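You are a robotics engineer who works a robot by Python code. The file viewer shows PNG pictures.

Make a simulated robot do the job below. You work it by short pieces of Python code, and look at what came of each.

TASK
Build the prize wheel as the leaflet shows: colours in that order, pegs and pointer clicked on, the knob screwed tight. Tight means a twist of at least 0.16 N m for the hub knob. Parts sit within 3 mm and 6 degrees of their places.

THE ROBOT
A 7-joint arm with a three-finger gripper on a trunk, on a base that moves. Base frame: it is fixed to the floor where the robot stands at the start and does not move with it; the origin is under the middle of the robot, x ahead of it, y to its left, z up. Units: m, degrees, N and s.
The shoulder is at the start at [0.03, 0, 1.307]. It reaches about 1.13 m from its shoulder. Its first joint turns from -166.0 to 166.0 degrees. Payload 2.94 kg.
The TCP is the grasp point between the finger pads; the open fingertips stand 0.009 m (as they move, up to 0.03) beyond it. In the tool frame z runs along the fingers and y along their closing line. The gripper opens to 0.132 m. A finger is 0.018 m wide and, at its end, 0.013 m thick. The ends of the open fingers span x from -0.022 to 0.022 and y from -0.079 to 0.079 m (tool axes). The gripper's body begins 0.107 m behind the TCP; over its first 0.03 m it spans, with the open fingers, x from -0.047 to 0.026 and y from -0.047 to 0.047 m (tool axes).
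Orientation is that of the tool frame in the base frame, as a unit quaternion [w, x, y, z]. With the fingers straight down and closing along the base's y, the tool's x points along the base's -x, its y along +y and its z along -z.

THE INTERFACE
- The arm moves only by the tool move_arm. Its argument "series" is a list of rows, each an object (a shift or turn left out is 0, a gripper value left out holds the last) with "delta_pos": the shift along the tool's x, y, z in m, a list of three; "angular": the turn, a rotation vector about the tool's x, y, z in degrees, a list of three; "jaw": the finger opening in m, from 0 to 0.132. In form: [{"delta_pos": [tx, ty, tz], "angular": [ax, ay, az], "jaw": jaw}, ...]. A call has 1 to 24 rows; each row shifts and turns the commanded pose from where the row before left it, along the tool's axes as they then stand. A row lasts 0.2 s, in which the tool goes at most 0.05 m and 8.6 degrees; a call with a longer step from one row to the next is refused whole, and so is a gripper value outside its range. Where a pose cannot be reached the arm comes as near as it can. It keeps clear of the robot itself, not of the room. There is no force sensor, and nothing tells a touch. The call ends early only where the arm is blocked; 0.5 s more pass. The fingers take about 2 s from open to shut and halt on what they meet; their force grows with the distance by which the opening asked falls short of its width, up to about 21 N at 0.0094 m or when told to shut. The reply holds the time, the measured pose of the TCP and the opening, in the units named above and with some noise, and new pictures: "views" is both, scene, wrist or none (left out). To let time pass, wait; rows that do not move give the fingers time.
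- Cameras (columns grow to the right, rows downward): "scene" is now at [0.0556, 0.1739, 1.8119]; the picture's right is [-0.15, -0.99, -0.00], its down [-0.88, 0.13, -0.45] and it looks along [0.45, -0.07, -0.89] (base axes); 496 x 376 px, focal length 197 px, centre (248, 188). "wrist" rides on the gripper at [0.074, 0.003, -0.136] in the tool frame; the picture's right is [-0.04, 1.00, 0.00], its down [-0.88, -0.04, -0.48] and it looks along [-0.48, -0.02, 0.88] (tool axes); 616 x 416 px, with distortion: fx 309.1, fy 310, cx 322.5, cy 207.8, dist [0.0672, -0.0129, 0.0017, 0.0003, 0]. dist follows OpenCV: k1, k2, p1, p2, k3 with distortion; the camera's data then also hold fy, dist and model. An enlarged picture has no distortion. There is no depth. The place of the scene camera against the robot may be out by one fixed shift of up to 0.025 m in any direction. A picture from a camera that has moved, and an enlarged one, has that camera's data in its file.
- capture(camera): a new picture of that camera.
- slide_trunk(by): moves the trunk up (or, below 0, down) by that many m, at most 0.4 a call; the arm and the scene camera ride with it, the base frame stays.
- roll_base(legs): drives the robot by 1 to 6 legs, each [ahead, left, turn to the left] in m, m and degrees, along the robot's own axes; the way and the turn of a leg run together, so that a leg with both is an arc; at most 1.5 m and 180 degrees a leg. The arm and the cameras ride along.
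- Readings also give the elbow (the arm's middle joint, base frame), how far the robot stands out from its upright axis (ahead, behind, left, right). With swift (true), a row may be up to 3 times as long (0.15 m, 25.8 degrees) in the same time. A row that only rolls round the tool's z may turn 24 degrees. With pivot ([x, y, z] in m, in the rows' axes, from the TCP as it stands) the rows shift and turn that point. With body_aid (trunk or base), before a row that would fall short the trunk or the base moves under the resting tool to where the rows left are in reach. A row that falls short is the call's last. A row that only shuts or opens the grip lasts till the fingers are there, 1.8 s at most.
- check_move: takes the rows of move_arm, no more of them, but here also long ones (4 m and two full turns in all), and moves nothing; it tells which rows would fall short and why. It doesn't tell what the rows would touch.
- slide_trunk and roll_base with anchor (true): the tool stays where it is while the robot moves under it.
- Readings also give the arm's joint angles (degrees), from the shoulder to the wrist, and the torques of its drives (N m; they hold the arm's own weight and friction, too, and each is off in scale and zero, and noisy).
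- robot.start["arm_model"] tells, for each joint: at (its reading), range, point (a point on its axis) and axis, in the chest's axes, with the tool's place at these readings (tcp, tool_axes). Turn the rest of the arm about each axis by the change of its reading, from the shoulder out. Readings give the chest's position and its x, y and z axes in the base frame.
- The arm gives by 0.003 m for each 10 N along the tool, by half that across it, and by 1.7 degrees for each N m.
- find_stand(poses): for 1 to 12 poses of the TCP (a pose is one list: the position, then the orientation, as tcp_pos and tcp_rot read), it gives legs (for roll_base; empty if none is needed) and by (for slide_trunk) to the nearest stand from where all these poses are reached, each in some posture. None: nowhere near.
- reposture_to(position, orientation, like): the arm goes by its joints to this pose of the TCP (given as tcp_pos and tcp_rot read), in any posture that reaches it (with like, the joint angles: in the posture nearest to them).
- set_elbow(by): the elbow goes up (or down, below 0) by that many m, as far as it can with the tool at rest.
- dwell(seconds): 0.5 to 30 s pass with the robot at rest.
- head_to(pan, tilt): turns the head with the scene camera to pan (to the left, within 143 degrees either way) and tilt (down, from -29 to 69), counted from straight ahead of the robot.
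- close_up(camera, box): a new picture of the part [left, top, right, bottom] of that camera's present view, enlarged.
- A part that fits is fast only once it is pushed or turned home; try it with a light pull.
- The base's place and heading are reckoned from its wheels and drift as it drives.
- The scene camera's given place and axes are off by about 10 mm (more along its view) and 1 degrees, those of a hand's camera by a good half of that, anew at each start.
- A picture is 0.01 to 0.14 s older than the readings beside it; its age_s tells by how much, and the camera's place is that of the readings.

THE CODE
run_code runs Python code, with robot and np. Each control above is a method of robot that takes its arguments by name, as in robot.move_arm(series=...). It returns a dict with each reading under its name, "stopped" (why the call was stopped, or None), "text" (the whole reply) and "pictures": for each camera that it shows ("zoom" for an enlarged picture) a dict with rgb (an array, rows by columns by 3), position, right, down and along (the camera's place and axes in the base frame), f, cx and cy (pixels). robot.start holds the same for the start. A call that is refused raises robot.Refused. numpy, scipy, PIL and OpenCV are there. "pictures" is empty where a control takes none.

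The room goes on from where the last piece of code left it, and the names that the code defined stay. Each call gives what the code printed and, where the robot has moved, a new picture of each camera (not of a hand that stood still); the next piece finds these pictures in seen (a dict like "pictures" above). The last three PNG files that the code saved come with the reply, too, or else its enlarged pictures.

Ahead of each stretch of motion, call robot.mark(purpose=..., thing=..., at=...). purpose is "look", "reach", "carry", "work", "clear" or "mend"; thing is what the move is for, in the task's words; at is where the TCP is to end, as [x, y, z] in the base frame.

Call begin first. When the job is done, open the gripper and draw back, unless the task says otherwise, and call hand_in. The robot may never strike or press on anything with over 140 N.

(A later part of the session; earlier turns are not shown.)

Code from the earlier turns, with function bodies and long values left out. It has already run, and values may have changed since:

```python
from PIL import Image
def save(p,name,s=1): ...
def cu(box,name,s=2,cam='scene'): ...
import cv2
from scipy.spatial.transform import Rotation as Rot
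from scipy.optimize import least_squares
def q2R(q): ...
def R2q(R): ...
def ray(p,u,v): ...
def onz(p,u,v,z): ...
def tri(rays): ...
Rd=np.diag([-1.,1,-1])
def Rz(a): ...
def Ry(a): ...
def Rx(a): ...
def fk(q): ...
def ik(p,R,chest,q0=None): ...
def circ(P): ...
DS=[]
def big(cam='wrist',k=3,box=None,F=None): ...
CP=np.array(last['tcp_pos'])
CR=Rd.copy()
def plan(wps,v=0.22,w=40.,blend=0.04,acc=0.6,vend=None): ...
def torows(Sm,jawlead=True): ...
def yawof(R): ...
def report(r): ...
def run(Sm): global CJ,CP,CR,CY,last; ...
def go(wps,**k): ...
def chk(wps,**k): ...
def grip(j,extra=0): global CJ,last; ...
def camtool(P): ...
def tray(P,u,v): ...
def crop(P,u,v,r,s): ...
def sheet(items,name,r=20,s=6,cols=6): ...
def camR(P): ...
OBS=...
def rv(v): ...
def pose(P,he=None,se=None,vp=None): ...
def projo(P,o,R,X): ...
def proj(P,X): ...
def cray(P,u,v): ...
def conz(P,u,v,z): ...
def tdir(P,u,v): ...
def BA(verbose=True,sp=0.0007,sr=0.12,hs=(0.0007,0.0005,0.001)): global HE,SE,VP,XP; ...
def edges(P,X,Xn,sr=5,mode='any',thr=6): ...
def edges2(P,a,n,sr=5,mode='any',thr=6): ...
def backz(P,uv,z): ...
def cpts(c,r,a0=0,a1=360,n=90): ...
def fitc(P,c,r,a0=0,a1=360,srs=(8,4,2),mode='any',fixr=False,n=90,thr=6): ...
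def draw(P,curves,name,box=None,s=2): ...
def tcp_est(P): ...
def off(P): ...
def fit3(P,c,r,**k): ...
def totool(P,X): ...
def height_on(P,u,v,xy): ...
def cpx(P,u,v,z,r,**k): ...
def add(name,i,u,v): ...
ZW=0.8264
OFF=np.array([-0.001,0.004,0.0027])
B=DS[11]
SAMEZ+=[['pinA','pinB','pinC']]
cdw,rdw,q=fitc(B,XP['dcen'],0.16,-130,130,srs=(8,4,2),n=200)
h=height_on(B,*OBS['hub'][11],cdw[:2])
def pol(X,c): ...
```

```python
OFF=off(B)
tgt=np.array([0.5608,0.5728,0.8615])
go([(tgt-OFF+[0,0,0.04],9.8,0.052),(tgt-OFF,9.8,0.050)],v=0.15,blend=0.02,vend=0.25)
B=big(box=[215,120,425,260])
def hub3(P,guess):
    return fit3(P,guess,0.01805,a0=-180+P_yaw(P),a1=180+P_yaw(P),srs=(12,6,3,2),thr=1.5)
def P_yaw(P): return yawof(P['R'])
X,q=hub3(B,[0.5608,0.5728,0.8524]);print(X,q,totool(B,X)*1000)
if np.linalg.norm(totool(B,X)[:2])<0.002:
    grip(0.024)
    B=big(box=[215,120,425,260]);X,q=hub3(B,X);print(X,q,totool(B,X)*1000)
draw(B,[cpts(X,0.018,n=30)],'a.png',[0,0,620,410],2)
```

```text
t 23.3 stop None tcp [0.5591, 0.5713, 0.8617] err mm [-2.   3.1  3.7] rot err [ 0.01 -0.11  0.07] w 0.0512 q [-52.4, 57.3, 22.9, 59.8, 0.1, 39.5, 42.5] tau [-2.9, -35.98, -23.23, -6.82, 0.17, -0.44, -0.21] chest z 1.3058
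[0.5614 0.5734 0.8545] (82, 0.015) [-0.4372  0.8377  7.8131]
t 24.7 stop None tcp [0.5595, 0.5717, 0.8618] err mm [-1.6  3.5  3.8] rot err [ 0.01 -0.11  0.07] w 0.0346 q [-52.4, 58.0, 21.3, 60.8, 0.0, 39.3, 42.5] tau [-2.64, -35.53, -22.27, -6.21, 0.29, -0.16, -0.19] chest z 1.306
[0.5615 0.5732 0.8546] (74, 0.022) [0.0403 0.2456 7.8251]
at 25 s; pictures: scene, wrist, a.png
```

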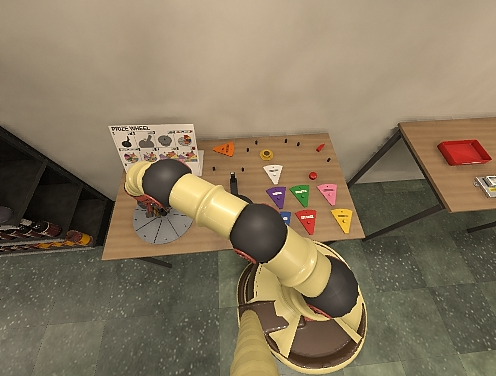

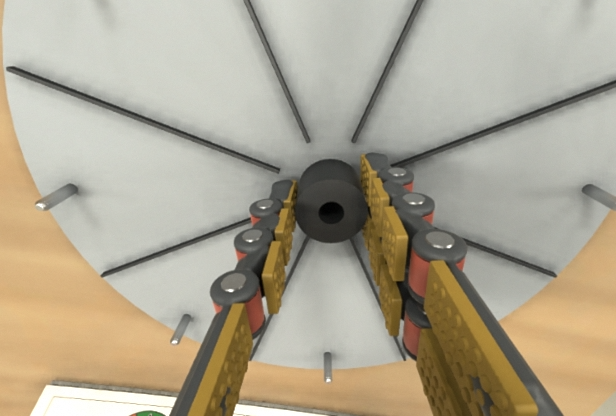

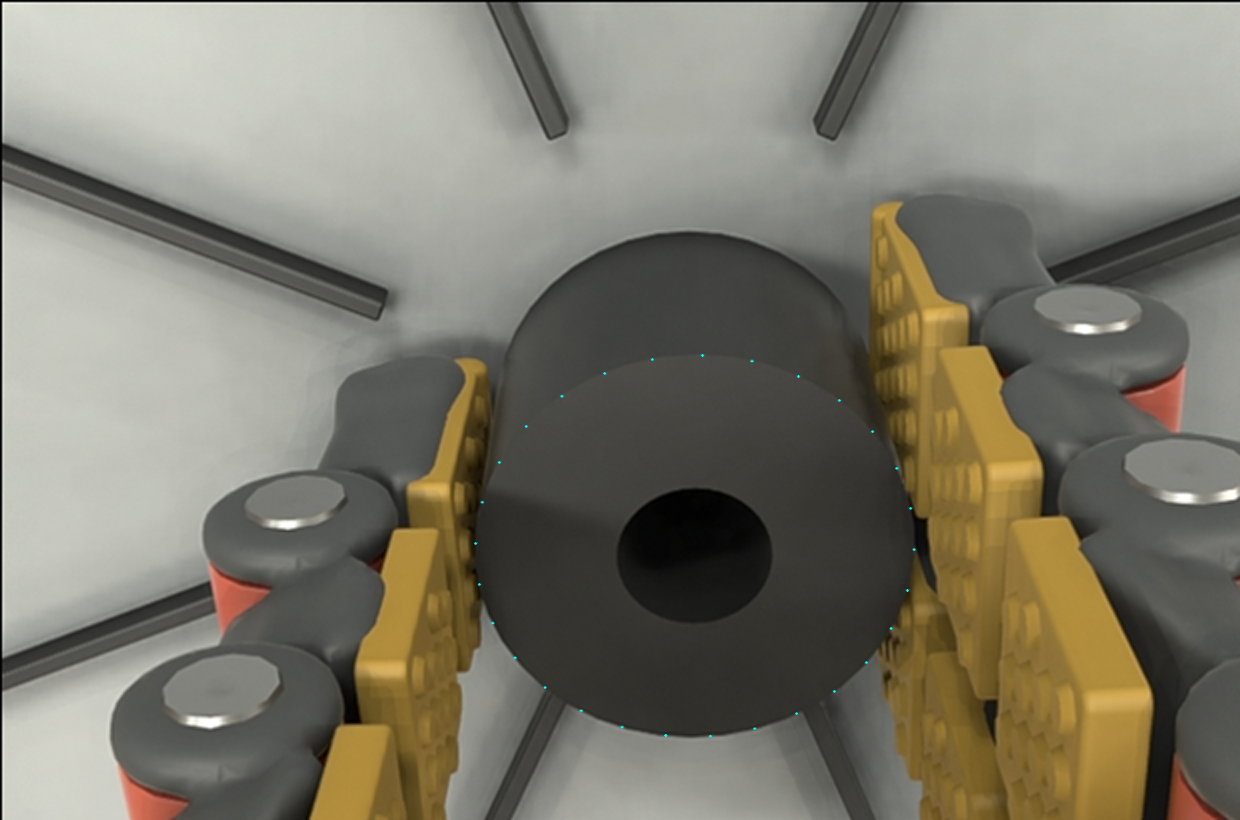

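```python
AXY=np.array([0.506,0.1992]);OFF=np.array([-0.001,0.0043,0.0027])
robot.mark(purpose='carry',thing='grey disc onto the axle',at=[0.506,0.199,0.912])
go([(CP+[0,0,0.125],9.8,None),(np.r_[AXY,0.99]-OFF,0,None),(np.r_[AXY,0.970]-OFF,0,None)],v=0.2,blend=0.045,vend=0.3)
B=big();save(B,'a.png');print(B['id'],tcp_est(B),off(B))
```

```text
t 28.4 stop None tcp [0.5062, 0.1969, 0.9724] err mm [-0.8  2.   5.1] rot err [-0.11  0.11  0.34] w 0.0346 q [-27.2, 14.5, 38.8, 108.5, 0.0, 18.0, 26.9] tau [-2.09, -25.24, -21.48, -4.36, 0.1, 0.04, -0.17] chest z 1.3051
14 (array([0.5057, 0.1977, 0.9732]), array([[-1.    , -0.0027, -0.0017],
       [-0.0027,  1.    , -0.0021],
       [ 0.0017, -0.0021, -1.    ]])) [-0.0013  0.0028  0.0059]
at 28 s; pictures: scene, wrist, a.png
```

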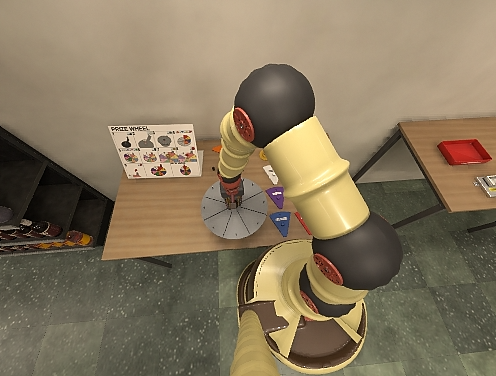

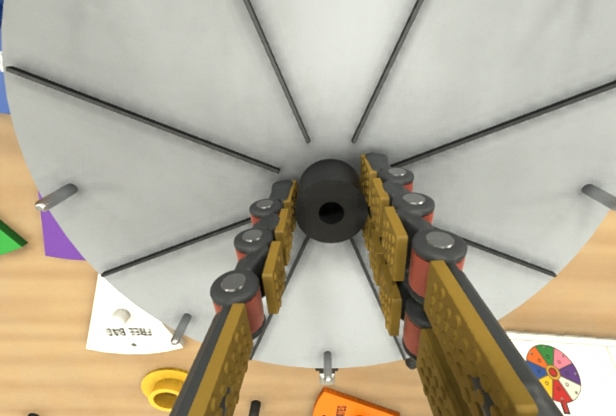

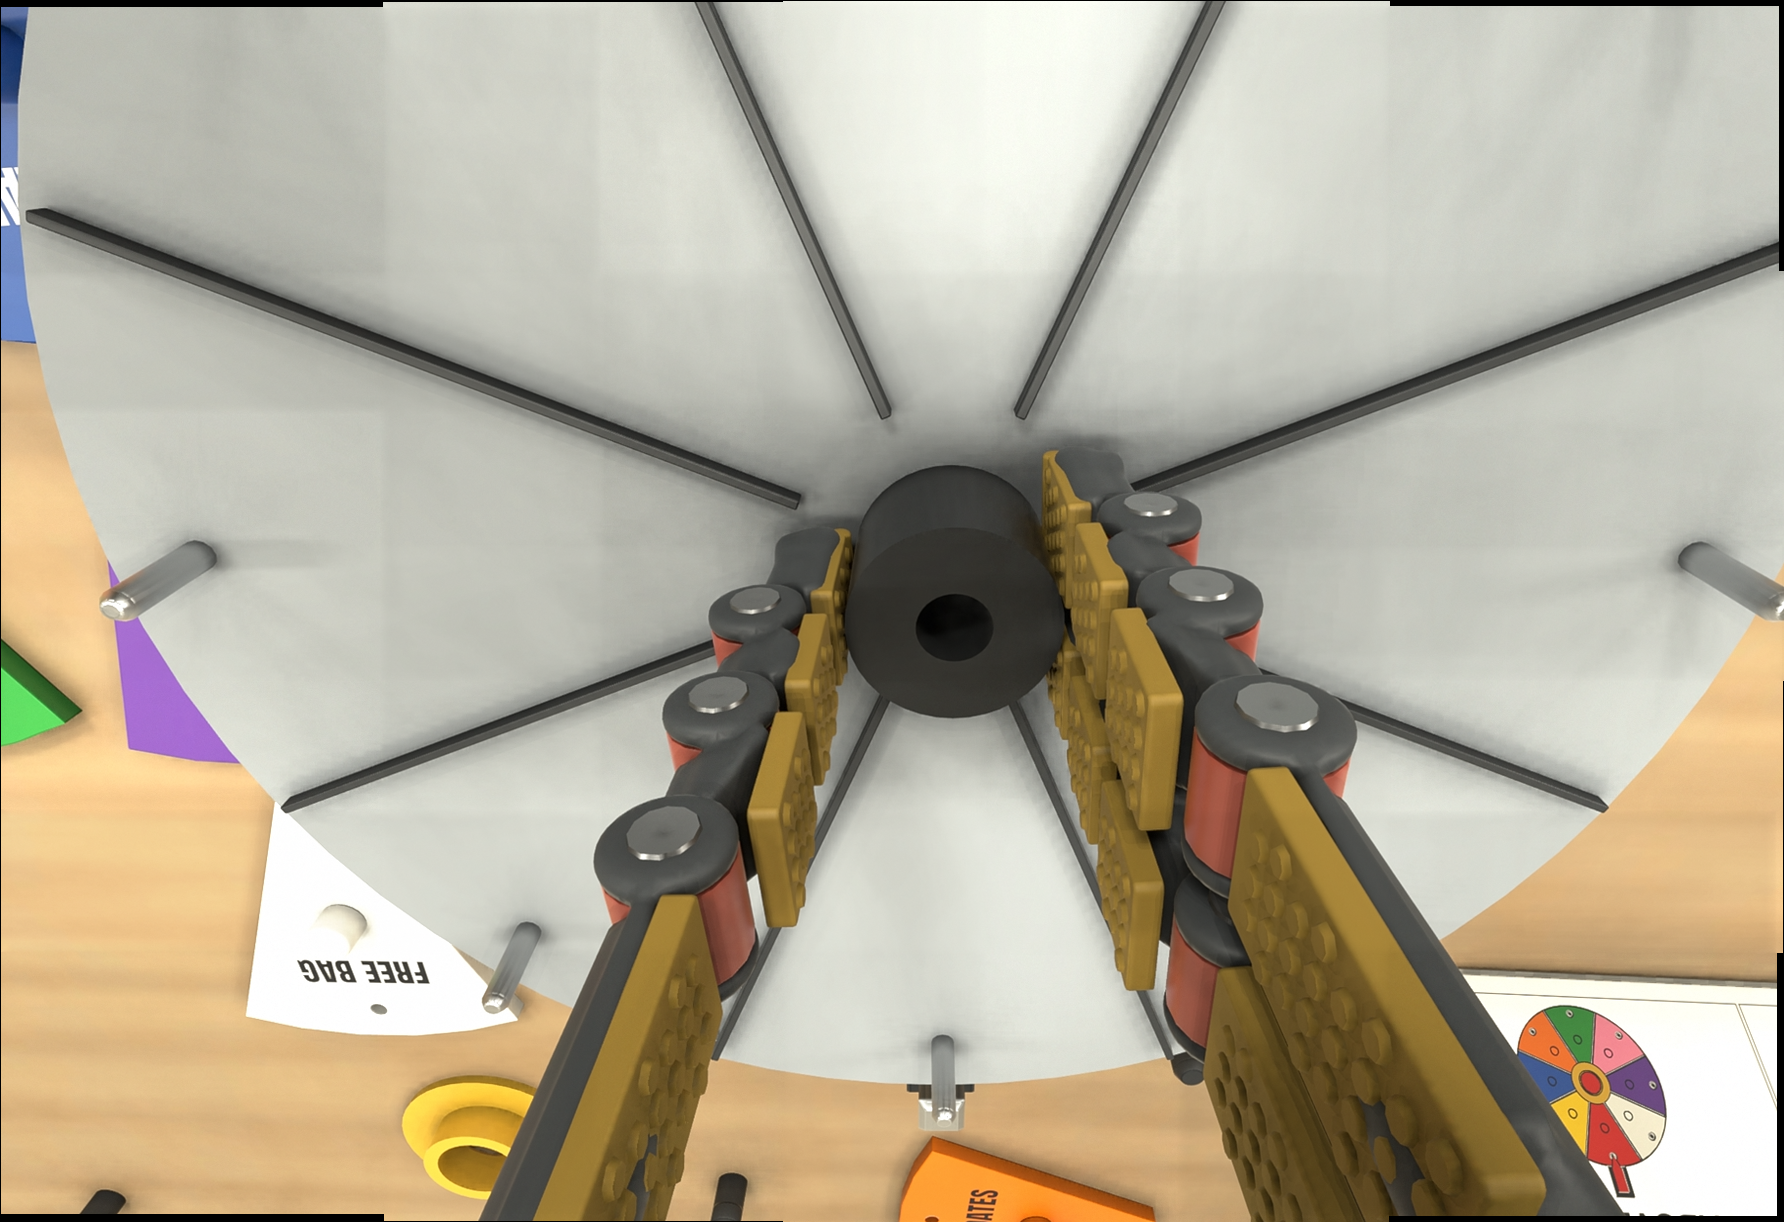

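```python
B=DS[14]
add('whole',14,*cpx(B,379,1009,ZW,0.0035,srs=(3,2),mode='up',n=40,thr=3));add('wc-',14,246.5,1016);add('uc-',14,128.5,748);add('wc+',14,518,1020.5)
add('gc+',14,66,722.5);add('gc+',7,42,610);add('gc+',1,1162.5,445);add('gb+',14,82,711);add('gb+',7,59.5,602)
add('oc',14,932,1140);add('oc',7,957.5,1075);add('lred',14,1590,1082);add('lred',7,1658,997);add('lred',8,667.5/1.3,397/1.3);add('lred',1,540,337.5);add('mastL',14,920,1130);add('mastL',7,954,1023);add('mastR',14,964.5,1130);add('mastR',7,1002.5,1023.5)
sheet([(DS[i],*uv) for k in ['whole','wc-','uc-','wc+','gc+','gb+','oc','lred','mastL','mastR'] for i,uv in OBS[k].items() if i in(7,14)],'a.png',r=20,s=5,cols=8)
```

```text
at 28 s; pictures: a.png
```

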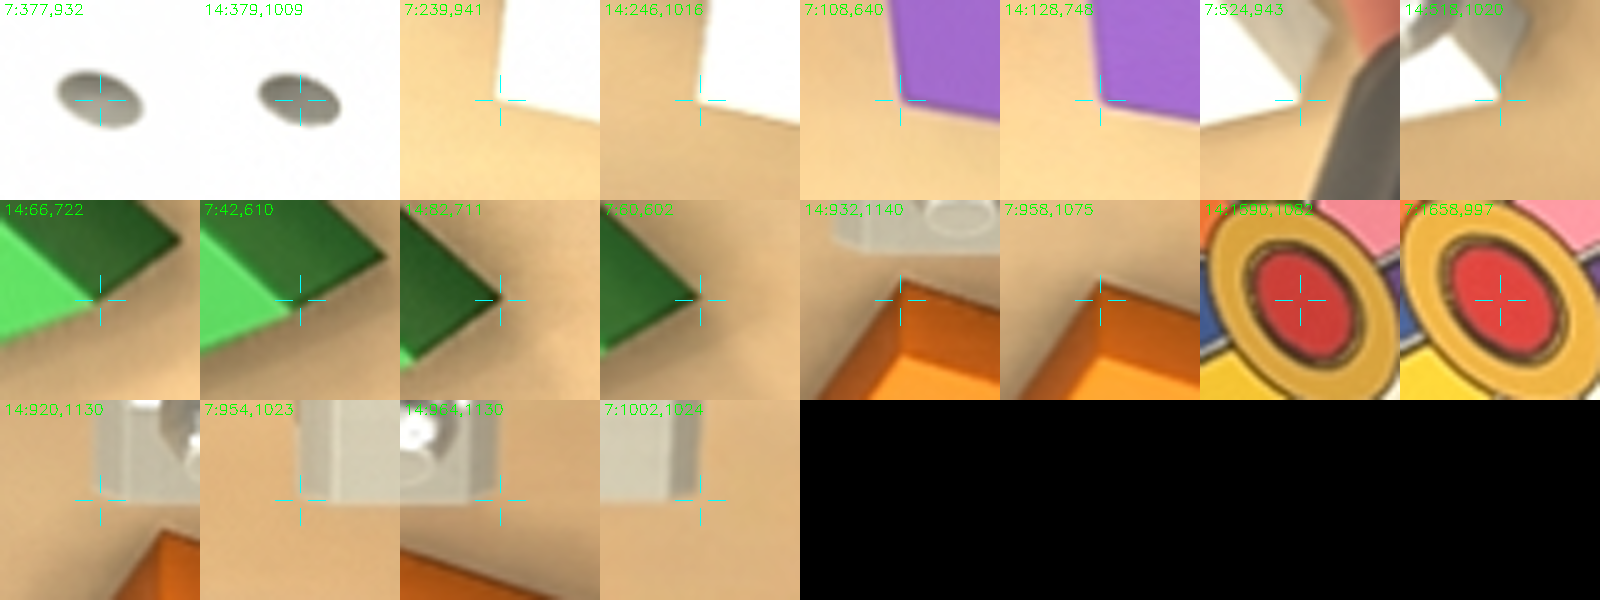

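```python
OBS['wc-'][14]=(246.3,1016.5);OBS['uc-'][14]=(128.3,748.5);OBS['gc+'][14]=(65.2,723.5);OBS['gc+'][7]=(40.5,612.3);OBS['gb+'][14]=(82.3,710.8);OBS['gb+'][7]=(59.3,601.3);OBS['oc'][14]=(932.5,1151.3);OBS['oc'][7]=(957.5,1086.2)
OBS['lred'][14]=(1590.6,1083.2);OBS['lred'][7]=(1658.8,997);OBS['mastL'][14]=(924.5,1130.8);OBS['mastL'][7]=(960.3,1024);OBS['mastR'][14]=(958,1130.8);OBS['mastR'][7]=(996.2,1023.6);OBS['wc+'][7]=(523.8,943.4)
SAMEZ[0]+=['gc+','oc'];SAMEZ.append(['mast','mastL','mastR'])
BA(False)
for k in['axtip','boss','mast','mastL','mastR','gb+','gc+']:print(k,XP[k])
def fitdisc(P,c,tilt=(0,0),srs=(14,7,3,2),hub=True,rimarc=(-180,180)):
    x=np.r_[c,tilt]
    circs=[(0.1602,0.0,rimarc,240,6)]+([(0.01805,0.027,(-180,180),60,1.5),(0.00638,0.027,(-180,180),30,1.5)] if hub else [])
    for sr in srs:
        Rm=rv([x[3],x[4],0]);E=[]
        for r,h,arc,n,thr in circs:
            uv,ok=edges(P,x[:3]+cpts([0,0,h],r,*arc,n)@Rm.T,x[:3]+cpts([0,0,h],r+1e-4,*arc,n)@Rm.T,sr,'any',thr)
            o,R=pose(P);uv=uv[ok];E.append((r,h,np.c_[(uv[:,0]-P['cx'])/P['f'],(uv[:,1]-P['cy'])/P['f'],np.ones(len(uv))]@R.T))
        def f(x):
            Rm=rv([x[3],x[4],0]);oo=(o-x[:3])@Rm;out=[]
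            for r,h,d in E:
                d=d@Rm;Q=oo+d*((h-oo[2])/d[:,2])[:,None];out.append((np.linalg.norm(Q[:,:2],axis=1)-r)*1000)
            return np.concatenate(out)
        s=least_squares(f,x,loss='cauchy',f_scale=0.1,x_scale=1e-3);x=s.x
    return x[:3],x[3:],(len(s.fun),float(np.median(np.abs(s.fun)).round(3)))
t,Rt=tcp_est(B)
c,tl,q=fitdisc(B,t+[0,0,-0.0348]);print(c,np.degrees(tl),q,totool(B,c)*1000,off(B))
print('bore bottom',c+rv([*tl,0])@[0,0,-0.006])
print([pol(conz(B,u,v,c[2]+0.003),c) for u,v in[(28,215),(282,808),(1607,808)]])
```

```text
cost 28.0 cam in tool [  75.8728   -1.1212 -124.9891] rot [-0.3187  0.0471  0.1963] sd [0.4994 0.776  0.9392] [0.1143 0.098  0.0788]
SE [-6.5779  5.6674 -5.241 ] [ 0.5201 -0.0197 -0.4052]
0 wrist [-0.14 -0.51  0.01] [-0.07 -0.03 -0.02] n 15 rms 0.5 []
1 scene [-0.08  0.   -0.05] [ 0.   -0.01 -0.  ] n 33 rms 0.59 []
2 wrist [-0.14 -0.27  0.1 ] [ 0.03 -0.02 -0.02] n 8 rms 0.52 []
3 scene [-0.01  0.13  0.02] [-0.01  0.    0.02] n 15 rms 0.88 [('th-', 2.6)]
4 wrist [ 0.16  0.71 -0.29] [ 0.05 -0.01  0.06] n 3 rms 0.68 []
7 wrist [-0.04  0.31  0.06] [0.02 0.04 0.01] n 19 rms 0.19 []
8 scene [ 0.08 -0.12  0.04] [ 0.01 -0.   -0.01] n 15 rms 0.52 []
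11 wrist [ 0.22 -0.44 -0.08] [-0.02 -0.01 -0.07] n 7 rms 0.22 []
14 wrist [-0.07  0.19  0.2 ] [ 0.01 -0.01  0.04] n 10 rms 0.19 []
axtip [0.5062 0.1994 0.9168]
boss [0.506  0.1993 0.8597]
mast [0.7008 0.1898 0.9243]
mastL [0.706  0.1846 0.9243]
mastR [0.7064 0.1948 0.9243]
gb+ [ 0.6105 -0.1179  0.8187]
gc+ [ 0.6105 -0.1178  0.8264]
[0.5059 0.1982 0.9378] [-0.1538  0.4338] (191, 0.064) [-0.2846  0.2533 35.5942] [-0.0014  0.0031  0.0061]
bore bottom [0.5058 0.1982 0.9318]
[(0.1573, -115.04), (0.1566, -70.3), (0.1557, 65.33)]
at 28 s; pictures: none, as the robot has not moved
```

```python
d=np.array([0.0003,0.0013,0])
go([(CP+d+[0,0,-0.005],0,None),(CP+d+[0,0,-0.021],0,None)],v=0.05,blend=0.003,vend=0.1)
B=big(k=2);t,Rt=tcp_est(B)
c,tl,q=fitdisc(B,t+[0,0,-0.0356]);print(c,np.degrees(tl),q,totool(B,c)*1000,off(B))
```

```text
t 29.4 stop None tcp [0.5049, 0.1998, 0.9507] err mm [-2.4  3.6  4.4] rot err [-0.11  0.11  0.34] w 0.0346 q [-27.4, 17.0, 40.2, 107.1, 0.0, 15.6, 27.2] tau [-1.41, -25.8, -20.61, -3.83, 0.24, -0.1, -0.18] chest z 1.3083
[0.5053 0.2005 0.9141] [-0.2307  0.3372] (190, 0.062) [-0.2828  0.2682 35.5786] [-0.0022  0.0041  0.0033]
at 29 s; pictures: scene, wrist, 197_zoom.png, 198_zoom.png, 199_zoom.png
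```

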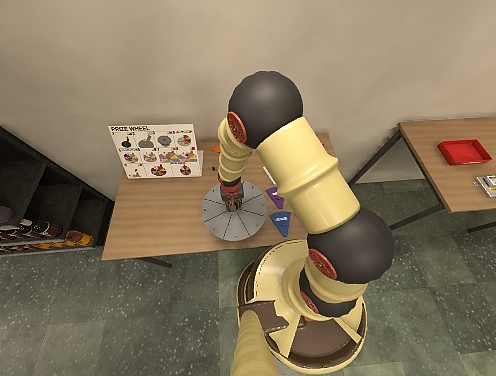

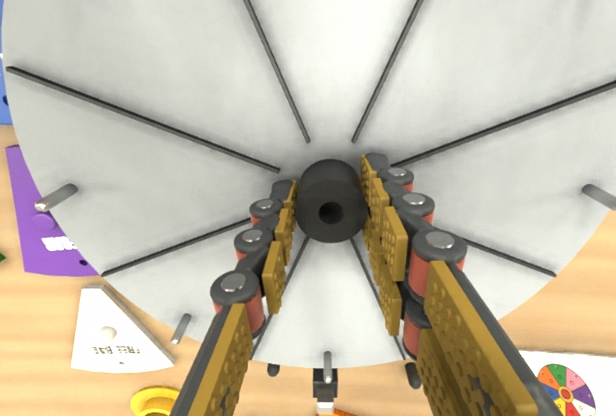

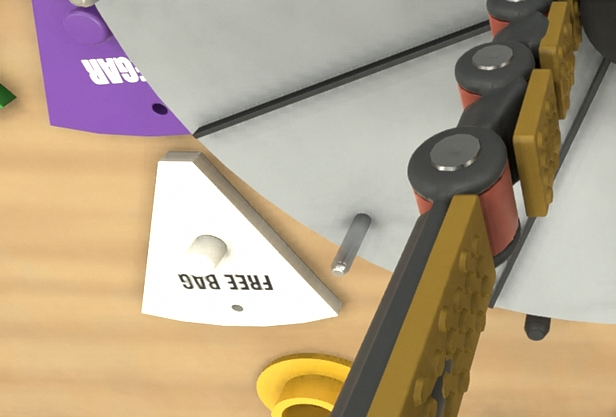

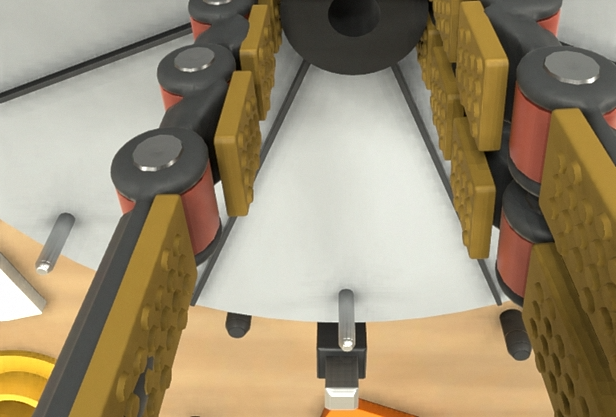

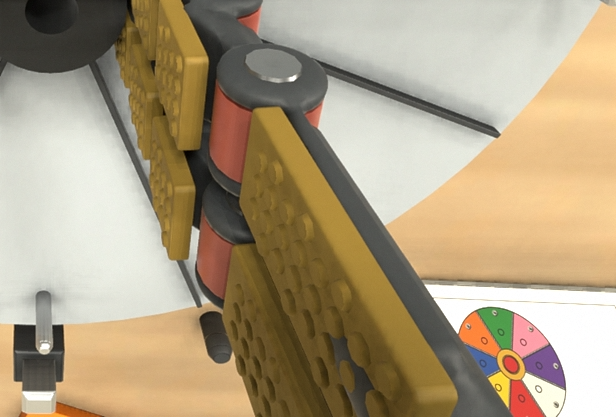

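```python
d=np.array([0.0006,-0.0008,0])
go([(CP+d+[0,0,-0.003],0,None),(CP+d+[0,0,-0.037],0,None)],v=0.04,blend=0.002,vend=0.1)
B=big(k=2);t,Rt=tcp_est(B)
c,tl,q=fitdisc(B,t+[0,0,-0.0356]);print(c,np.degrees(tl),q,totool(B,c)*1000,off(B))
Z=big(k=4,box=[255,150,409,254]);save(Z,'a.png')
```

```text
t 30.9 stop None tcp [0.5068, 0.1993, 0.9126] err mm [-1.1  3.9  3.3] rot err [-0.11  0.    0.23] w 0.0346 q [-27.4, 21.3, 42.1, 104.4, -0.4, 12.0, 27.5] tau [-3.54, -25.55, -18.43, -1.85, 0.28, 0.37, -0.17] chest z 1.306
[0.5062 0.1993 0.8767] [-0.2428  0.1354] (175, 0.064) [-0.3336  0.227  35.5681] [-0.002   0.0038  0.003 ]
at 31 s; pictures: scene, wrist, a.png
```

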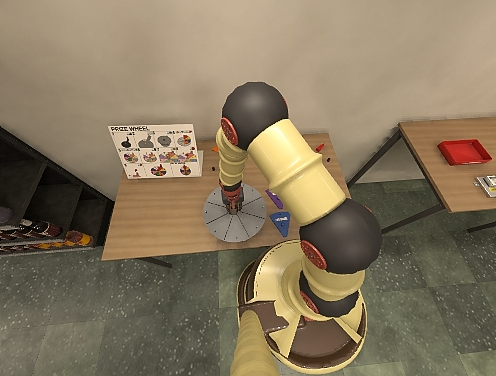

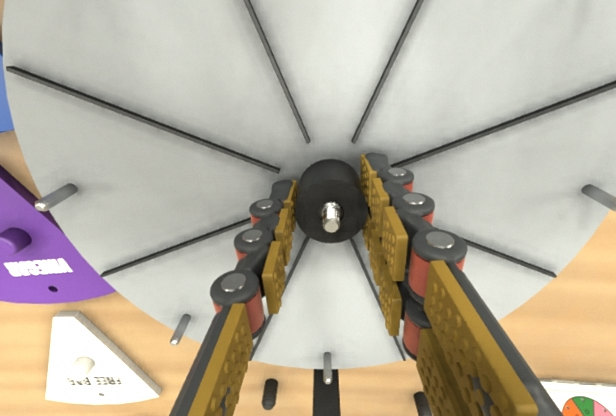

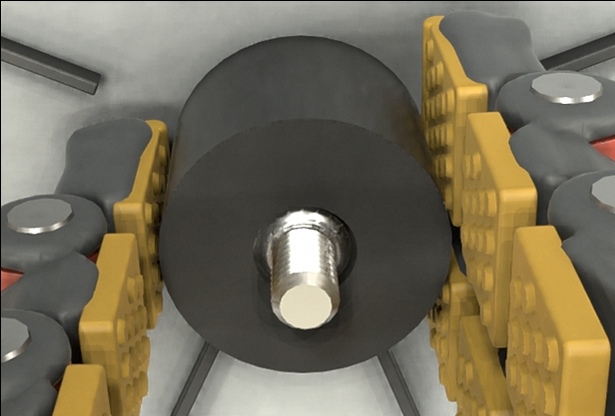

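```python
robot.mark(purpose='clear',thing='grey disc',at=[0.506,0.199,0.98])
grip(0.046)
B=big(k=2);t,Rt=tcp_est(B)
c,tl,q=fitdisc(B,t+[0,0,-0.0356]);print(B['id'],c,np.degrees(tl),q,totool(B,c)*1000,off(B))
def rect(P,c,ang,xr,yr,z,res=0.0002):
    xs=np.arange(xr[0],xr[1],res);ys=np.arange(yr[1],yr[0],-res);Xg,Yg=np.meshgrid(xs,ys)
    Q=np.c_[Xg.ravel(),Yg.ravel(),0*Xg.ravel()]@Rz(ang).T+[c[0],c[1],z];uv=proj(P,Q).astype(np.float32)-0.5
    return cv2.remap(P['rgb'],uv[:,0].reshape(Xg.shape),uv[:,1].reshape(Xg.shape),cv2.INTER_CUBIC)
ims=[]
for P,h,a,b in[(DS[0],'yhole','yc-','yc+'),(DS[7],'uhole','uc-','uc+')]:
    v=XP[b]-XP[a];ang=np.degrees(np.arctan2(v[1],v[0]))-90;o_=XP[h]-Rz(ang)@[0.142,0,0];print(ang,o_,Rz(-ang)@(XP[a]-o_),Rz(-ang)@(XP[b]-o_))
    ims.append(rect(P,o_,ang,(0.01,0.17),(-0.07,0.07),XP[h][2]))
Image.fromarray(np.hstack(ims)).save('a.png')
```

```text
t 31.7 stop None tcp [0.5044, 0.2004, 0.9128] err mm [-3.5  5.   3.5] rot err [-0.23  0.    0.34] w 0.0461 q [-27.4, 21.4, 42.1, 104.3, -0.4, 12.0, 27.5] tau [-1.42, -24.68, -18.56, -2.4, 0.22, 0.0, -0.15] chest z 1.3061
18 [0.5065 0.2013 0.8755] [0.1722 0.0152] (180, 0.066) [-1.83   -0.3438 35.8133] [-0.0032  0.0063  0.0021]
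-8.452370400082728 [ 0.2966 -0.3423  0.8264] [ 0.1473 -0.059  -0.    ] [0.1473 0.0588 0.    ]
2.401027451037791 [ 0.4732 -0.0482  0.8263] [ 0.147  -0.0586 -0.    ] [0.147 0.059 0.   ]
at 32 s; pictures: scene, wrist, a.png
```

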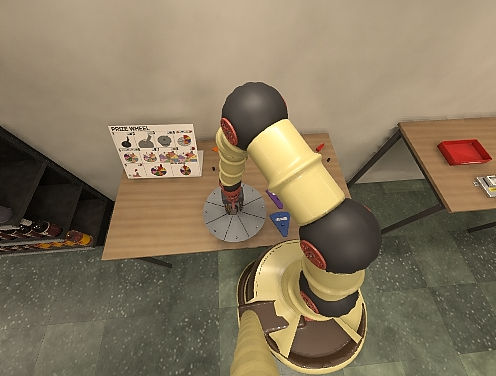

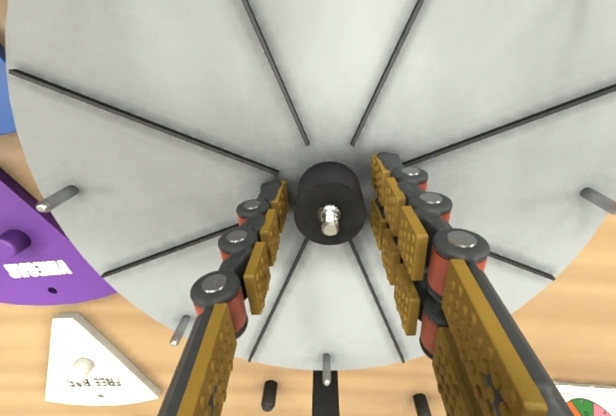

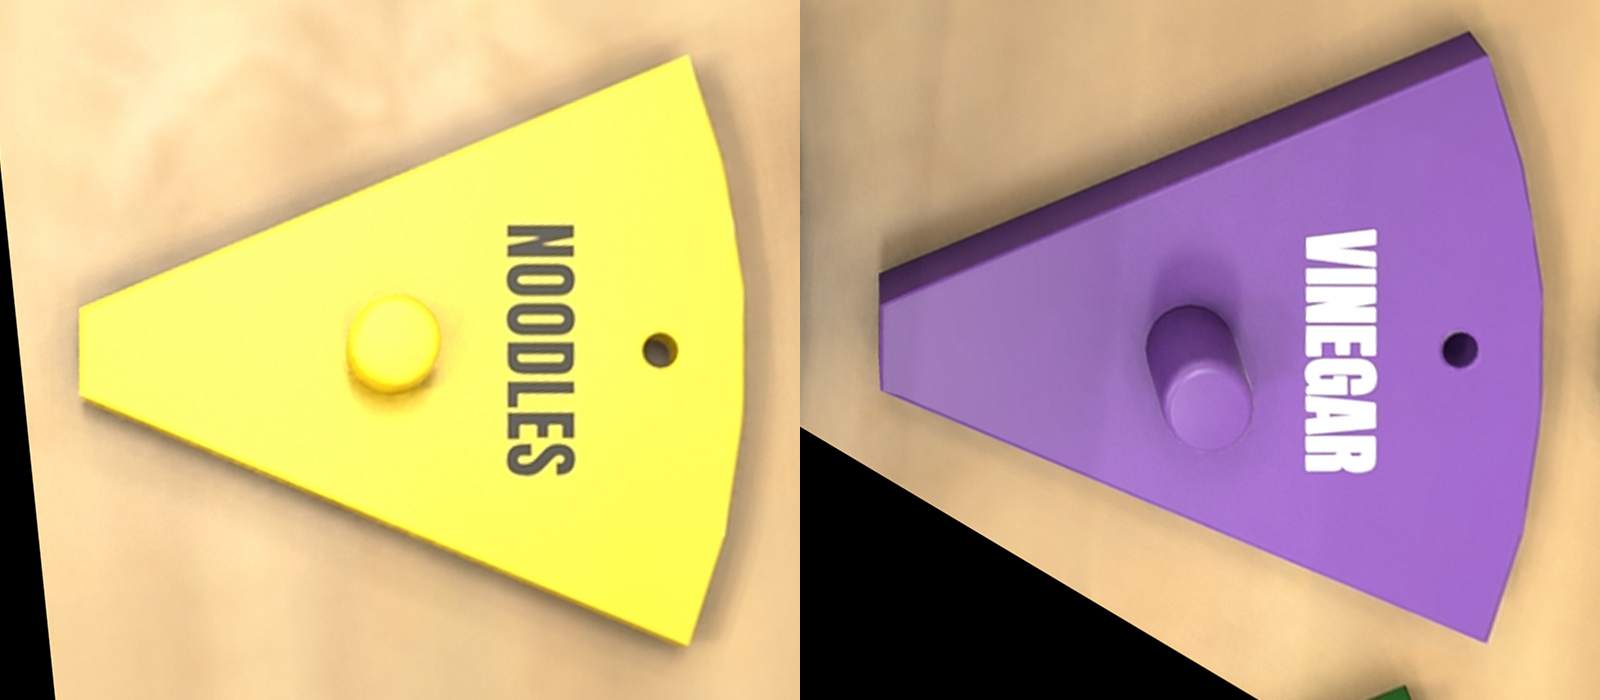

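```python
def tipz(w): return float(np.interp(w,[0,0.035,0.055,0.075,0.132],[0.030,0.030,0.0295,0.0275,0.009]))
def hullmask(P,groups,grow=6):
    m=np.zeros(P['rgb'].shape[:2],np.uint8)
    for G in groups:
        uv=proj(P,G);cv2.fillConvexPoly(m,cv2.convexHull(uv.clip(-2e4,2e4).astype(np.int32)),1)
    return cv2.dilate(m,np.ones((2*grow+1,2*grow+1),np.uint8))>0
def boxp(x,y,z): return np.array([[a,b,c] for a in x for b in y for c in z])
def fingergroups(P):
    t,Rt=tcp_est(P);w=P['width']/2;tz=tipz(P['width']);G=[]
    for s,x in((-1,(-0.0095,0.0095)),(1,(-0.0225,0.0225))):
        x2=(x[0]-0.002,x[1]+0.002)
        G.append(boxp(x,(s*w,s*(w+0.0135)),(tz+0.001,tz-0.022)));G.append(boxp(x2,(s*w,s*(w+0.021)),(tz-0.020,tz-0.066)))
        G.append(boxp(x2,(s*w,s*(w+0.024)),(tz-0.066,tz-0.094)))
        G.append(np.vstack([boxp(x2,(s*(w+.003),s*(w+0.021)),(tz-0.09,)),boxp(x2,(s*0.012,s*0.04),(-0.107,))]))
    return [g@Rt.T+t for g in G]
def seg(a,b,n,trim=0.04):
    a,b=np.array(a,float),np.array(b,float);s=np.linspace(trim,1-trim,n)[:,None];return a+(b-a)*s,np.tile((b-a)/np.linalg.norm(b-a),(n,1))
def circ3(c,r,n,a0=0,a1=360):
    a=np.radians(np.linspace(a0,a1,n,endpoint=False));return np.array(c)+r*np.c_[np.cos(a),np.sin(a),0*a],np.c_[-np.sin(a),np.cos(a),0*a]
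def cat(L): return np.vstack([l[0] for l in L]),np.vstack([l[1] for l in L])
def fitmodel(P,model,t,R,mask=None,srs=(12,6,3,2),sp=(0.01,0.01,0.01),sr_=(3,3,10),thr=3,about=None):
    o,Rc=pose(P);t0,R0=np.array(t,float),np.array(R,float);x=np.zeros(6);ab=np.zeros(3) if about is None else np.array(about)
    def TR(x):
        R=rv(x[3:])@R0;return t0+R0@ab+x[:3]-R@ab,R
    H,W=P['rgb'].shape[:2]
    for sr in srs:
        t,R=TR(x);X,Tg=model((o-t)@R)
        Xw=X@R.T+t;front=((Xw-o)@Rc[:,2])>0.03;X,Tg,Xw=X[front],Tg[front],Xw[front]
        a=projo(P,o,Rc,Xw);d=projo(P,o,Rc,Xw+1e-4*Tg@R.T)-a;d/=np.linalg.norm(d,axis=1)[:,None];n=np.c_[-d[:,1],d[:,0]]
        k=(a[:,0]>14)&(a[:,1]>14)&(a[:,0]<W-14)&(a[:,1]<H-14)
        if mask is not None: k[k]=~mask[a[k,1].astype(int),a[k,0].astype(int)]
        X,a,n=X[k],a[k],n[k];uv,ok=edges2(P,a,n,sr,'any',thr);X,uv,n=X[ok],uv[ok],n[ok]
        sc=max(0.6,sr/4)
        def f(x):
            t,R=TR(x);e=((projo(P,o,Rc,X@R.T+t)-uv)*n).sum(1)/sc
            return np.r_[np.sign(e)*np.sqrt(np.log1p(e*e)+1e-14),x[:3]/np.array(sp),x[3:]/np.radians(sr_)]
        s=least_squares(f,x,x_scale=1e-3,max_nfev=30);x=s.x
    t,R=TR(x);e=((projo(P,o,Rc,X@R.T+t)-uv)*n).sum(1)
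    sd=np.sqrt(np.diag(np.linalg.pinv(s.jac.T@s.jac)))
    return t,R,dict(n=len(e),of=int(k.sum()),inl=int((np.abs(e)<1).sum()),med=float(np.median(np.abs(e)).round(2)),sd=np.r_[sd[:3]*1000,np.degrees(sd[3:])].round(2))
WPOLY=np.array([(0.0262,-0.0087),(0.1473,-0.0589),(0.1546,-0.0360),(0.1584,-0.0121),(0.1584,0.0121),(0.1546,0.0360),(0.1473,0.0589),(0.0262,0.0087)])
WT_=0.008;KX=0.0883
def wedge_model(cam):
    L=[]
    for i in range(8):
        a,b=WPOLY[i],WPOLY[(i+1)%8];ln=np.linalg.norm(b-a);n=max(6,int(ln/0.003));nr=np.array([b[1]-a[1],a[0]-b[0]])/ln
        facing=((cam[:2]-a)@nr)/cam[2]
        if facing<0.0 or facing>0.2: L.append(seg([*a,0],[*b,0],n))
        if facing>0.2: L.append(seg([*a,-WT_],[*b,-WT_],n//2))
        elif facing>=0: L.append(seg([*a,-WT_],[*b,-WT_],n))
    L.append(circ3([0.142,0,0],0.0035,24));return cat(L)
def wedge_groups(t,R): return [np.vstack([np.c_[WPOLY,np.zeros(8)],np.c_[WPOLY,-WT_*np.ones(8)]])@R.T+t]
RW,RH=0.001,0.004
def disc_model(cam,ribs=range(8),hub=True):
    L=[];X,T=circ3([0,0,0],0.1602,200);k=((cam[:2]-X[:,:2])*X[:,:2]).sum(1)<0;L.append((X[k],T[k]))
    if hub: L.append(circ3([0,0,0.027],0.01805,40))
    for i in ribs:
        Rr=Rz(22.5+45*i);c=Rr.T@cam
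        for s in(-1,1):
            h=0 if s*c[1]>RW else RH
            X,T=seg([0.032,s*RW,h],[0.155,s*RW,h],24);L.append((X@Rr.T,T@Rr.T))
    return cat(L)
def ang(R): return float(np.degrees(np.arctan2(R[1,0],R[0,0])))
def tilt(R): return np.degrees(R[:2,2]).round(2)
def fm(P,extra=[]): return hullmask(P,fingergroups(P)+extra) if P['cam']=='wrist' else None
def show(P,items,name,s=1,box=None,mask=None):
    o,_=pose(P);C=[m((o-t)@R)[0]@R.T+t for m,t,R in items];Q=dict(P)
    if mask is not None:
        im=P['rgb'].copy();cs,_=cv2.findContours(mask.astype(np.uint8),cv2.RETR_LIST,cv2.CHAIN_APPROX_SIMPLE);cv2.drawContours(im,cs,-1,(255,0,255),1);Q['rgb']=im
    return draw(Q,C,name,box or [0,0,P['rgb'].shape[1],P['rgb'].shape[0]],s)
for RW,RH in[(0.001,0.003),(0.001,0.004),(0.001,0.005),(0.0012,0.004),(0.0008,0.004)]:
    t_,R_,q=fitmodel(DS[11],disc_model,[0.5608,0.5728,0.8254],Rz(7),fm(DS[11]),srs=(4,3,2));print(RW,RH,t_,ang(R_),tilt(R_),q)
RW,RH=0.001,0.004
t_,R_,q=fitmodel(DS[0],wedge_model,[0.2966,-0.3423,0.8264],Rz(-8.45),fm(DS[0]),srs=(4,3,2),about=[0.1,0,0]);print(t_,ang(R_),tilt(R_),q)
t_,R_,q=fitmodel(DS[7],wedge_model,[0.4732,-0.0482,0.8263],Rz(2.4),fm(DS[7]),srs=(4,3,2),about=[0.1,0,0]);print(t_,ang(R_),tilt(R_),q)
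show(DS[7],[(wedge_model,t_,R_)],'a.png',1,[0,200,1500,1000],fm(DS[7]))
```

```text
0.001 0.003 [0.5606 0.5727 0.8253] 7.001089900325401 [-0.06 -0.01] {'n': 420, 'of': 425, 'inl': 420, 'med': 0.11, 'sd': array([0.01, 0.01, 0.03, 0.01, 0.02, 0.01])}
0.001 0.004 [0.5605 0.5727 0.8253] 6.999619457269167 [-0.1  -0.02] {'n': 418, 'of': 423, 'inl': 410, 'med': 0.24, 'sd': array([0.02, 0.01, 0.03, 0.01, 0.02, 0.01])}
0.001 0.005 [0.5606 0.5727 0.8253] 6.999981150346057 [-0.08 -0.01] {'n': 377, 'of': 423, 'inl': 331, 'med': 0.14, 'sd': array([0.02, 0.02, 0.03, 0.01, 0.02, 0.01])}
0.0012 0.004 [0.5608 0.5727 0.8253] 7.005141146241709 [-0.01  0.  ] {'n': 350, 'of': 422, 'inl': 275, 'med': 0.28, 'sd': array([0.02, 0.02, 0.03, 0.01, 0.02, 0.01])}
0.0008 0.004 [0.5605 0.5726 0.8253] 7.002105079250218 [-0.1  -0.03] {'n': 419, 'of': 424, 'inl': 404, 'med': 0.39, 'sd': array([0.02, 0.02, 0.03, 0.01, 0.02, 0.01])}
[ 0.2973 -0.3427  0.8287] -8.130020720086332 [ 1.48 -0.9 ] {'n': 150, 'of': 156, 'inl': 142, 'med': 0.08, 'sd': array([0.13, 0.12, 0.38, 0.58, 0.77, 0.12])}
[ 0.473  -0.048   0.8259] 2.463671593571618 [-0.33 -0.25] {'n': 177, 'of': 177, 'inl': 177, 'med': 0.15, 'sd': array([0.08, 0.14, 0.16, 0.07, 0.09, 0.07])}
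at 32 s; pictures: a.png
```

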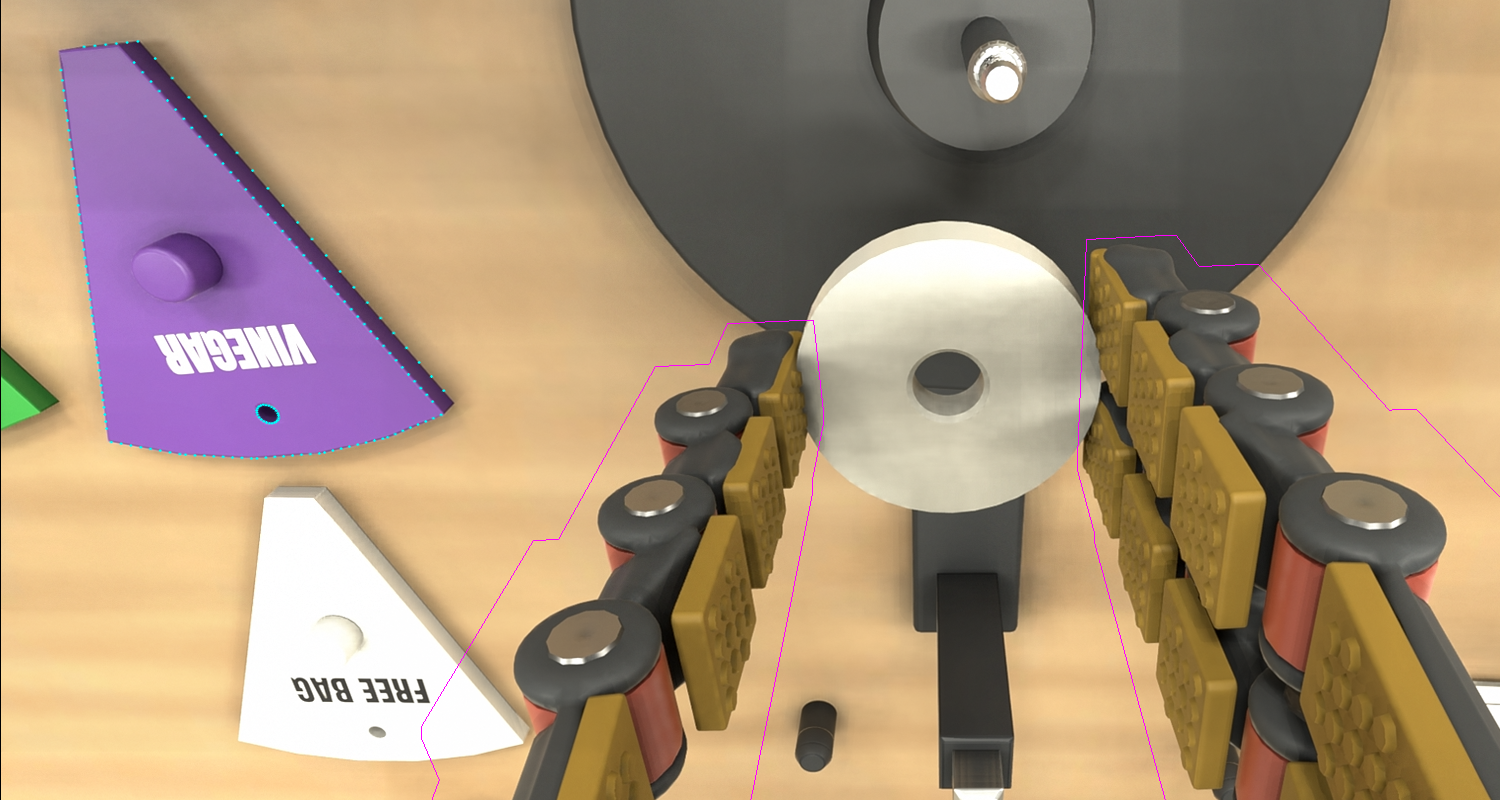

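```python
RW,RH=0.001,0.003;ZT=0.8184
S=DS[1];WP={}
for n,h,k in[('orange',(814,204),(762,203)),('blue',(1108,601),(1126,660)),('yellow',(1479,580),(1493,639)),('red',(1262,588),(1279,648)),('white',(1064,314),(1073,359)),('purple',(1082,449),(1098,500)),('pink',(1391,429),(1409,480)),('green',(1225,438),(1244,489))]:
    H_=conz(S,*h,ZW);K_=conz(S,*k,ZW+0.006);v=H_-K_;a=np.degrees(np.arctan2(v[1],v[0]))
    t_,R_,q=fitmodel(S,wedge_model,H_-Rz(a)@[0.142,0,0],Rz(a),None,srs=(8,5,3,2),sp=(0.01,0.01,1e-5),sr_=(.001,.001,10),about=[0.1,0,0]);WP[n]=(t_,R_)
    print(n,t_+R_@[KX,0,0],round(ang(R_),1),q['inl'],q['of'])
t_,R_,q=fitmodel(DS[18],disc_model,[0.5065,0.2013,0.8755],Rz(-2.6),fm(DS[18]),srs=(6,3,2));print('disc',t_,ang(R_),tilt(R_),q);DP=(t_,R_)
def knob(n): return WP[n][0]+WP[n][1]@[KX,0,0]
k=knob('orange');OFF=np.array([-0.002,0.004,0.002])
robot.mark(purpose='reach',thing='orange wedge',at=[k[0],k[1],0.858])
wps=[(CP+[0,0,0.075],0,0.046),(np.r_[k[:2]-[0.02,0],0.985]-OFF,0,0.036),(np.r_[k[:2],0.905]-OFF,0,0.036)]
chk(wps,blend=0.04)
```

```text
orange [0.9447 0.2312 0.8264] -97.9 177 185
blue [ 0.4121 -0.0354  0.8264] 0.9 178 180
yellow [ 0.3841 -0.3553  0.8264] -8.4 178 180
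red [ 0.4041 -0.1696  0.8264] -1.8 178 180
white [ 0.7117 -0.052   0.8264] -3.7 157 180
purple [ 0.5618 -0.0445  0.8264] 2.3 180 180
pink [ 0.5413 -0.3332  0.8264] -2.2 173 180
green [ 0.5539 -0.1791  0.8264] 1.8 180 180
disc [0.5063 0.2013 0.8756] -2.6877265902709015 [-0.04 -0.16] {'n': 330, 'of': 345, 'inl': 321, 'med': 0.12, 'sd': array([0.02, 0.02, 0.03, 0.01, 0.02, 0.01])}
15 every row is in reach
at 32 s; pictures: scene, wrist
```

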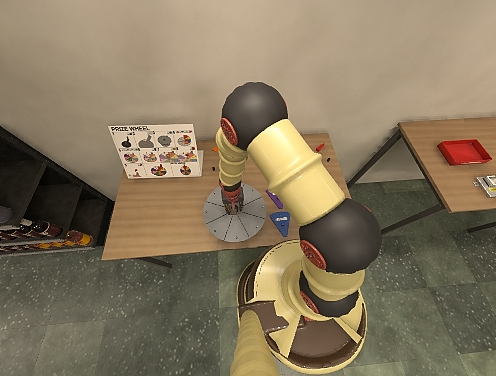

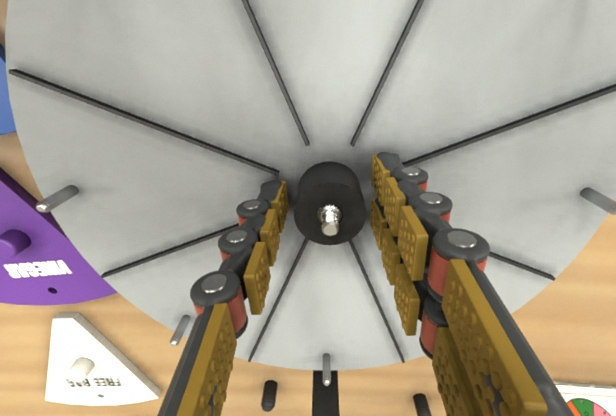

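```python
def chkp(p,yaw=0):
    Rn=Rz(yaw)@Rd
    rows=[{'delta_pos':(CR.T@(np.r_[CP[:2],0.99]-CP)).tolist()},{'delta_pos':(CR.T@(np.r_[p[:2],0.99]-np.r_[CP[:2],0.99])).tolist(),'angular':Rot.from_matrix(CR.T@Rn).as_rotvec(degrees=True).tolist()},{'delta_pos':(Rn.T@[0,0,p[2]-0.99]).tolist()}]
    print(np.round(p,3),robot.check_move(series=rows)['text'])
PEG={n:conz(S,u,v,0.8436) for n,u,v in[('p1',964.5,159.5),('p2',912.5,203),('p3',1144.5,149),('p4',1220,167),('p5',1404,261),('p6',707.5,318),('p7',882,322)]};print(PEG)
for p in[np.r_[k[:2]+[0.002,-0.004],0.856],np.r_[PEG['p1'][:2]+[.002,-.004],0.856],np.r_[PEG['p3'][:2]+[.002,-.004],0.856]]:
    chkp(p)
    for dx,dz in[(0,0),(0,-0.06),(0.03,0)]:
        q,e=ik(p,Rd,np.array([0.096+dx,-0.003,1.306+dz]));print('   ',dx,dz,q.round(0),round(e,2))
print('edge',[conz(S,u,v,ZT) for u,v in[(38,872),(600,822),(1000,791),(1590,738)]],conz(S,700,152,ZT),conz(S,1398,107,ZT))
```

```text
{'p1': array([0.9607, 0.0148, 0.8436]), 'p2': array([0.9114, 0.0771, 0.8436]), 'p3': array([ 0.9478, -0.1763,  0.8436]), 'p4': array([ 0.9127, -0.2493,  0.8436]), 'p5': array([ 0.7692, -0.401 ,  0.8436]), 'p6': array([0.8   , 0.2949, 0.8436]), 'p7': array([0.7713, 0.1268, 0.8436])}
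[0.947 0.227 0.856] would fall short: row 3 (row 3: the arm is stretched; short by 0.022 m and 0.0 degrees; the last pose is in reach with the trunk moved by -0.05 m; with body_aid the robot looks for a place from which the rows are in reach)
    0 0 [-15. 102. -10.  16.   0.  71.  15.] 0.64
    0 -0.06 [-15.  93.  -6.  22.   0.  72.  15.] 0.0
    0.03 0 [-16.  85.   2.  33.   0.  60.  16.] 0.0
[0.963 0.011 0.856] every row is in reach
    0 0 [-1. 93. -3. 25.  0. 65.  1.] 0.0
    0 -0.06 [-1. 83.  1. 32.  0. 65.  1.] 0.0
    0.03 0 [-1. 80.  6. 39.  0. 56.  1.] 0.0
[ 0.95  -0.18   0.856] every row is in reach
    0 0 [ 12. 102. -10.  16.   0.  72. -12.] 0.03
    0 -0.06 [ 12.  86.  -2.  28.   0.  67. -12.] 0.0
    0.03 0 [ 13.  82.   5.  36.   0.  57. -13.] 0.0
edge [array([0.3669, 0.8574, 0.8184]), array([0.3419, 0.4136, 0.8184]), array([0.32  , 0.0879, 0.8184]), array([ 0.2923, -0.4098,  0.8184])] [1.0329 0.2929 0.8184] [ 0.9878 -0.4783  0.8184]
at 32 s; pictures: scene, wrist
```

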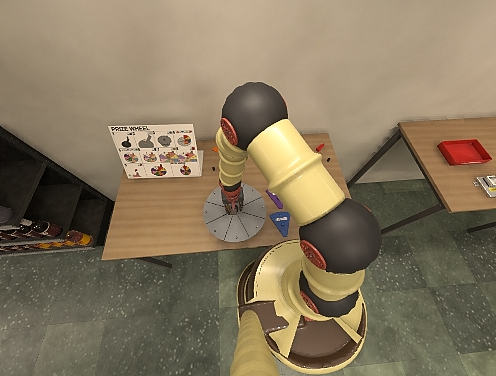

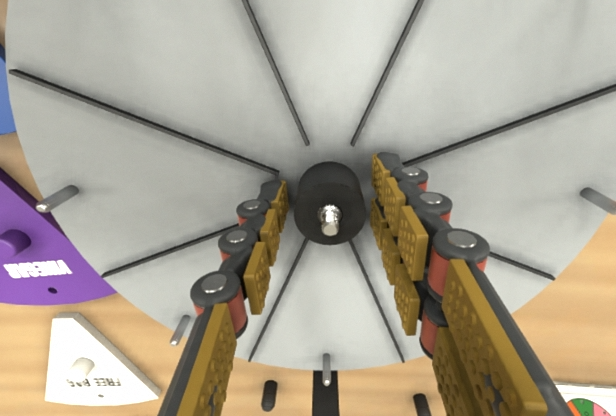

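```python
robot.mark(purpose='reach',thing='orange wedge',at=[k[0],k[1],0.858])
wps=[(CP+[0,0,0.085],0,0.046),(np.r_[k[:2],1.005]-OFF,0,0.036)]
go(wps,blend=0.04)
B=big();save(B,'a.png');print(B['id'],tcp_est(B),off(B))
```

```text
t 35.8 stop None tcp [0.9438, 0.2286, 1.004] err mm [-2.9  1.4  1. ] rot err [0.   0.34 0.11] w 0.037 q [-15.4, 74.3, 3.3, 31.4, 0.1, 70.8, 15.4] tau [-2.26, -44.47, -28.75, -10.47, 0.23, 0.0, -0.17] chest z 1.3063
19 (array([0.9447, 0.2289, 1.004 ]), array([[-1.    ,  0.0018, -0.005 ],
       [ 0.0018,  1.    , -0.0004],
       [ 0.005 , -0.0004, -1.    ]])) [-0.0019  0.0017  0.001 ]
at 36 s; pictures: scene, wrist, a.png
```

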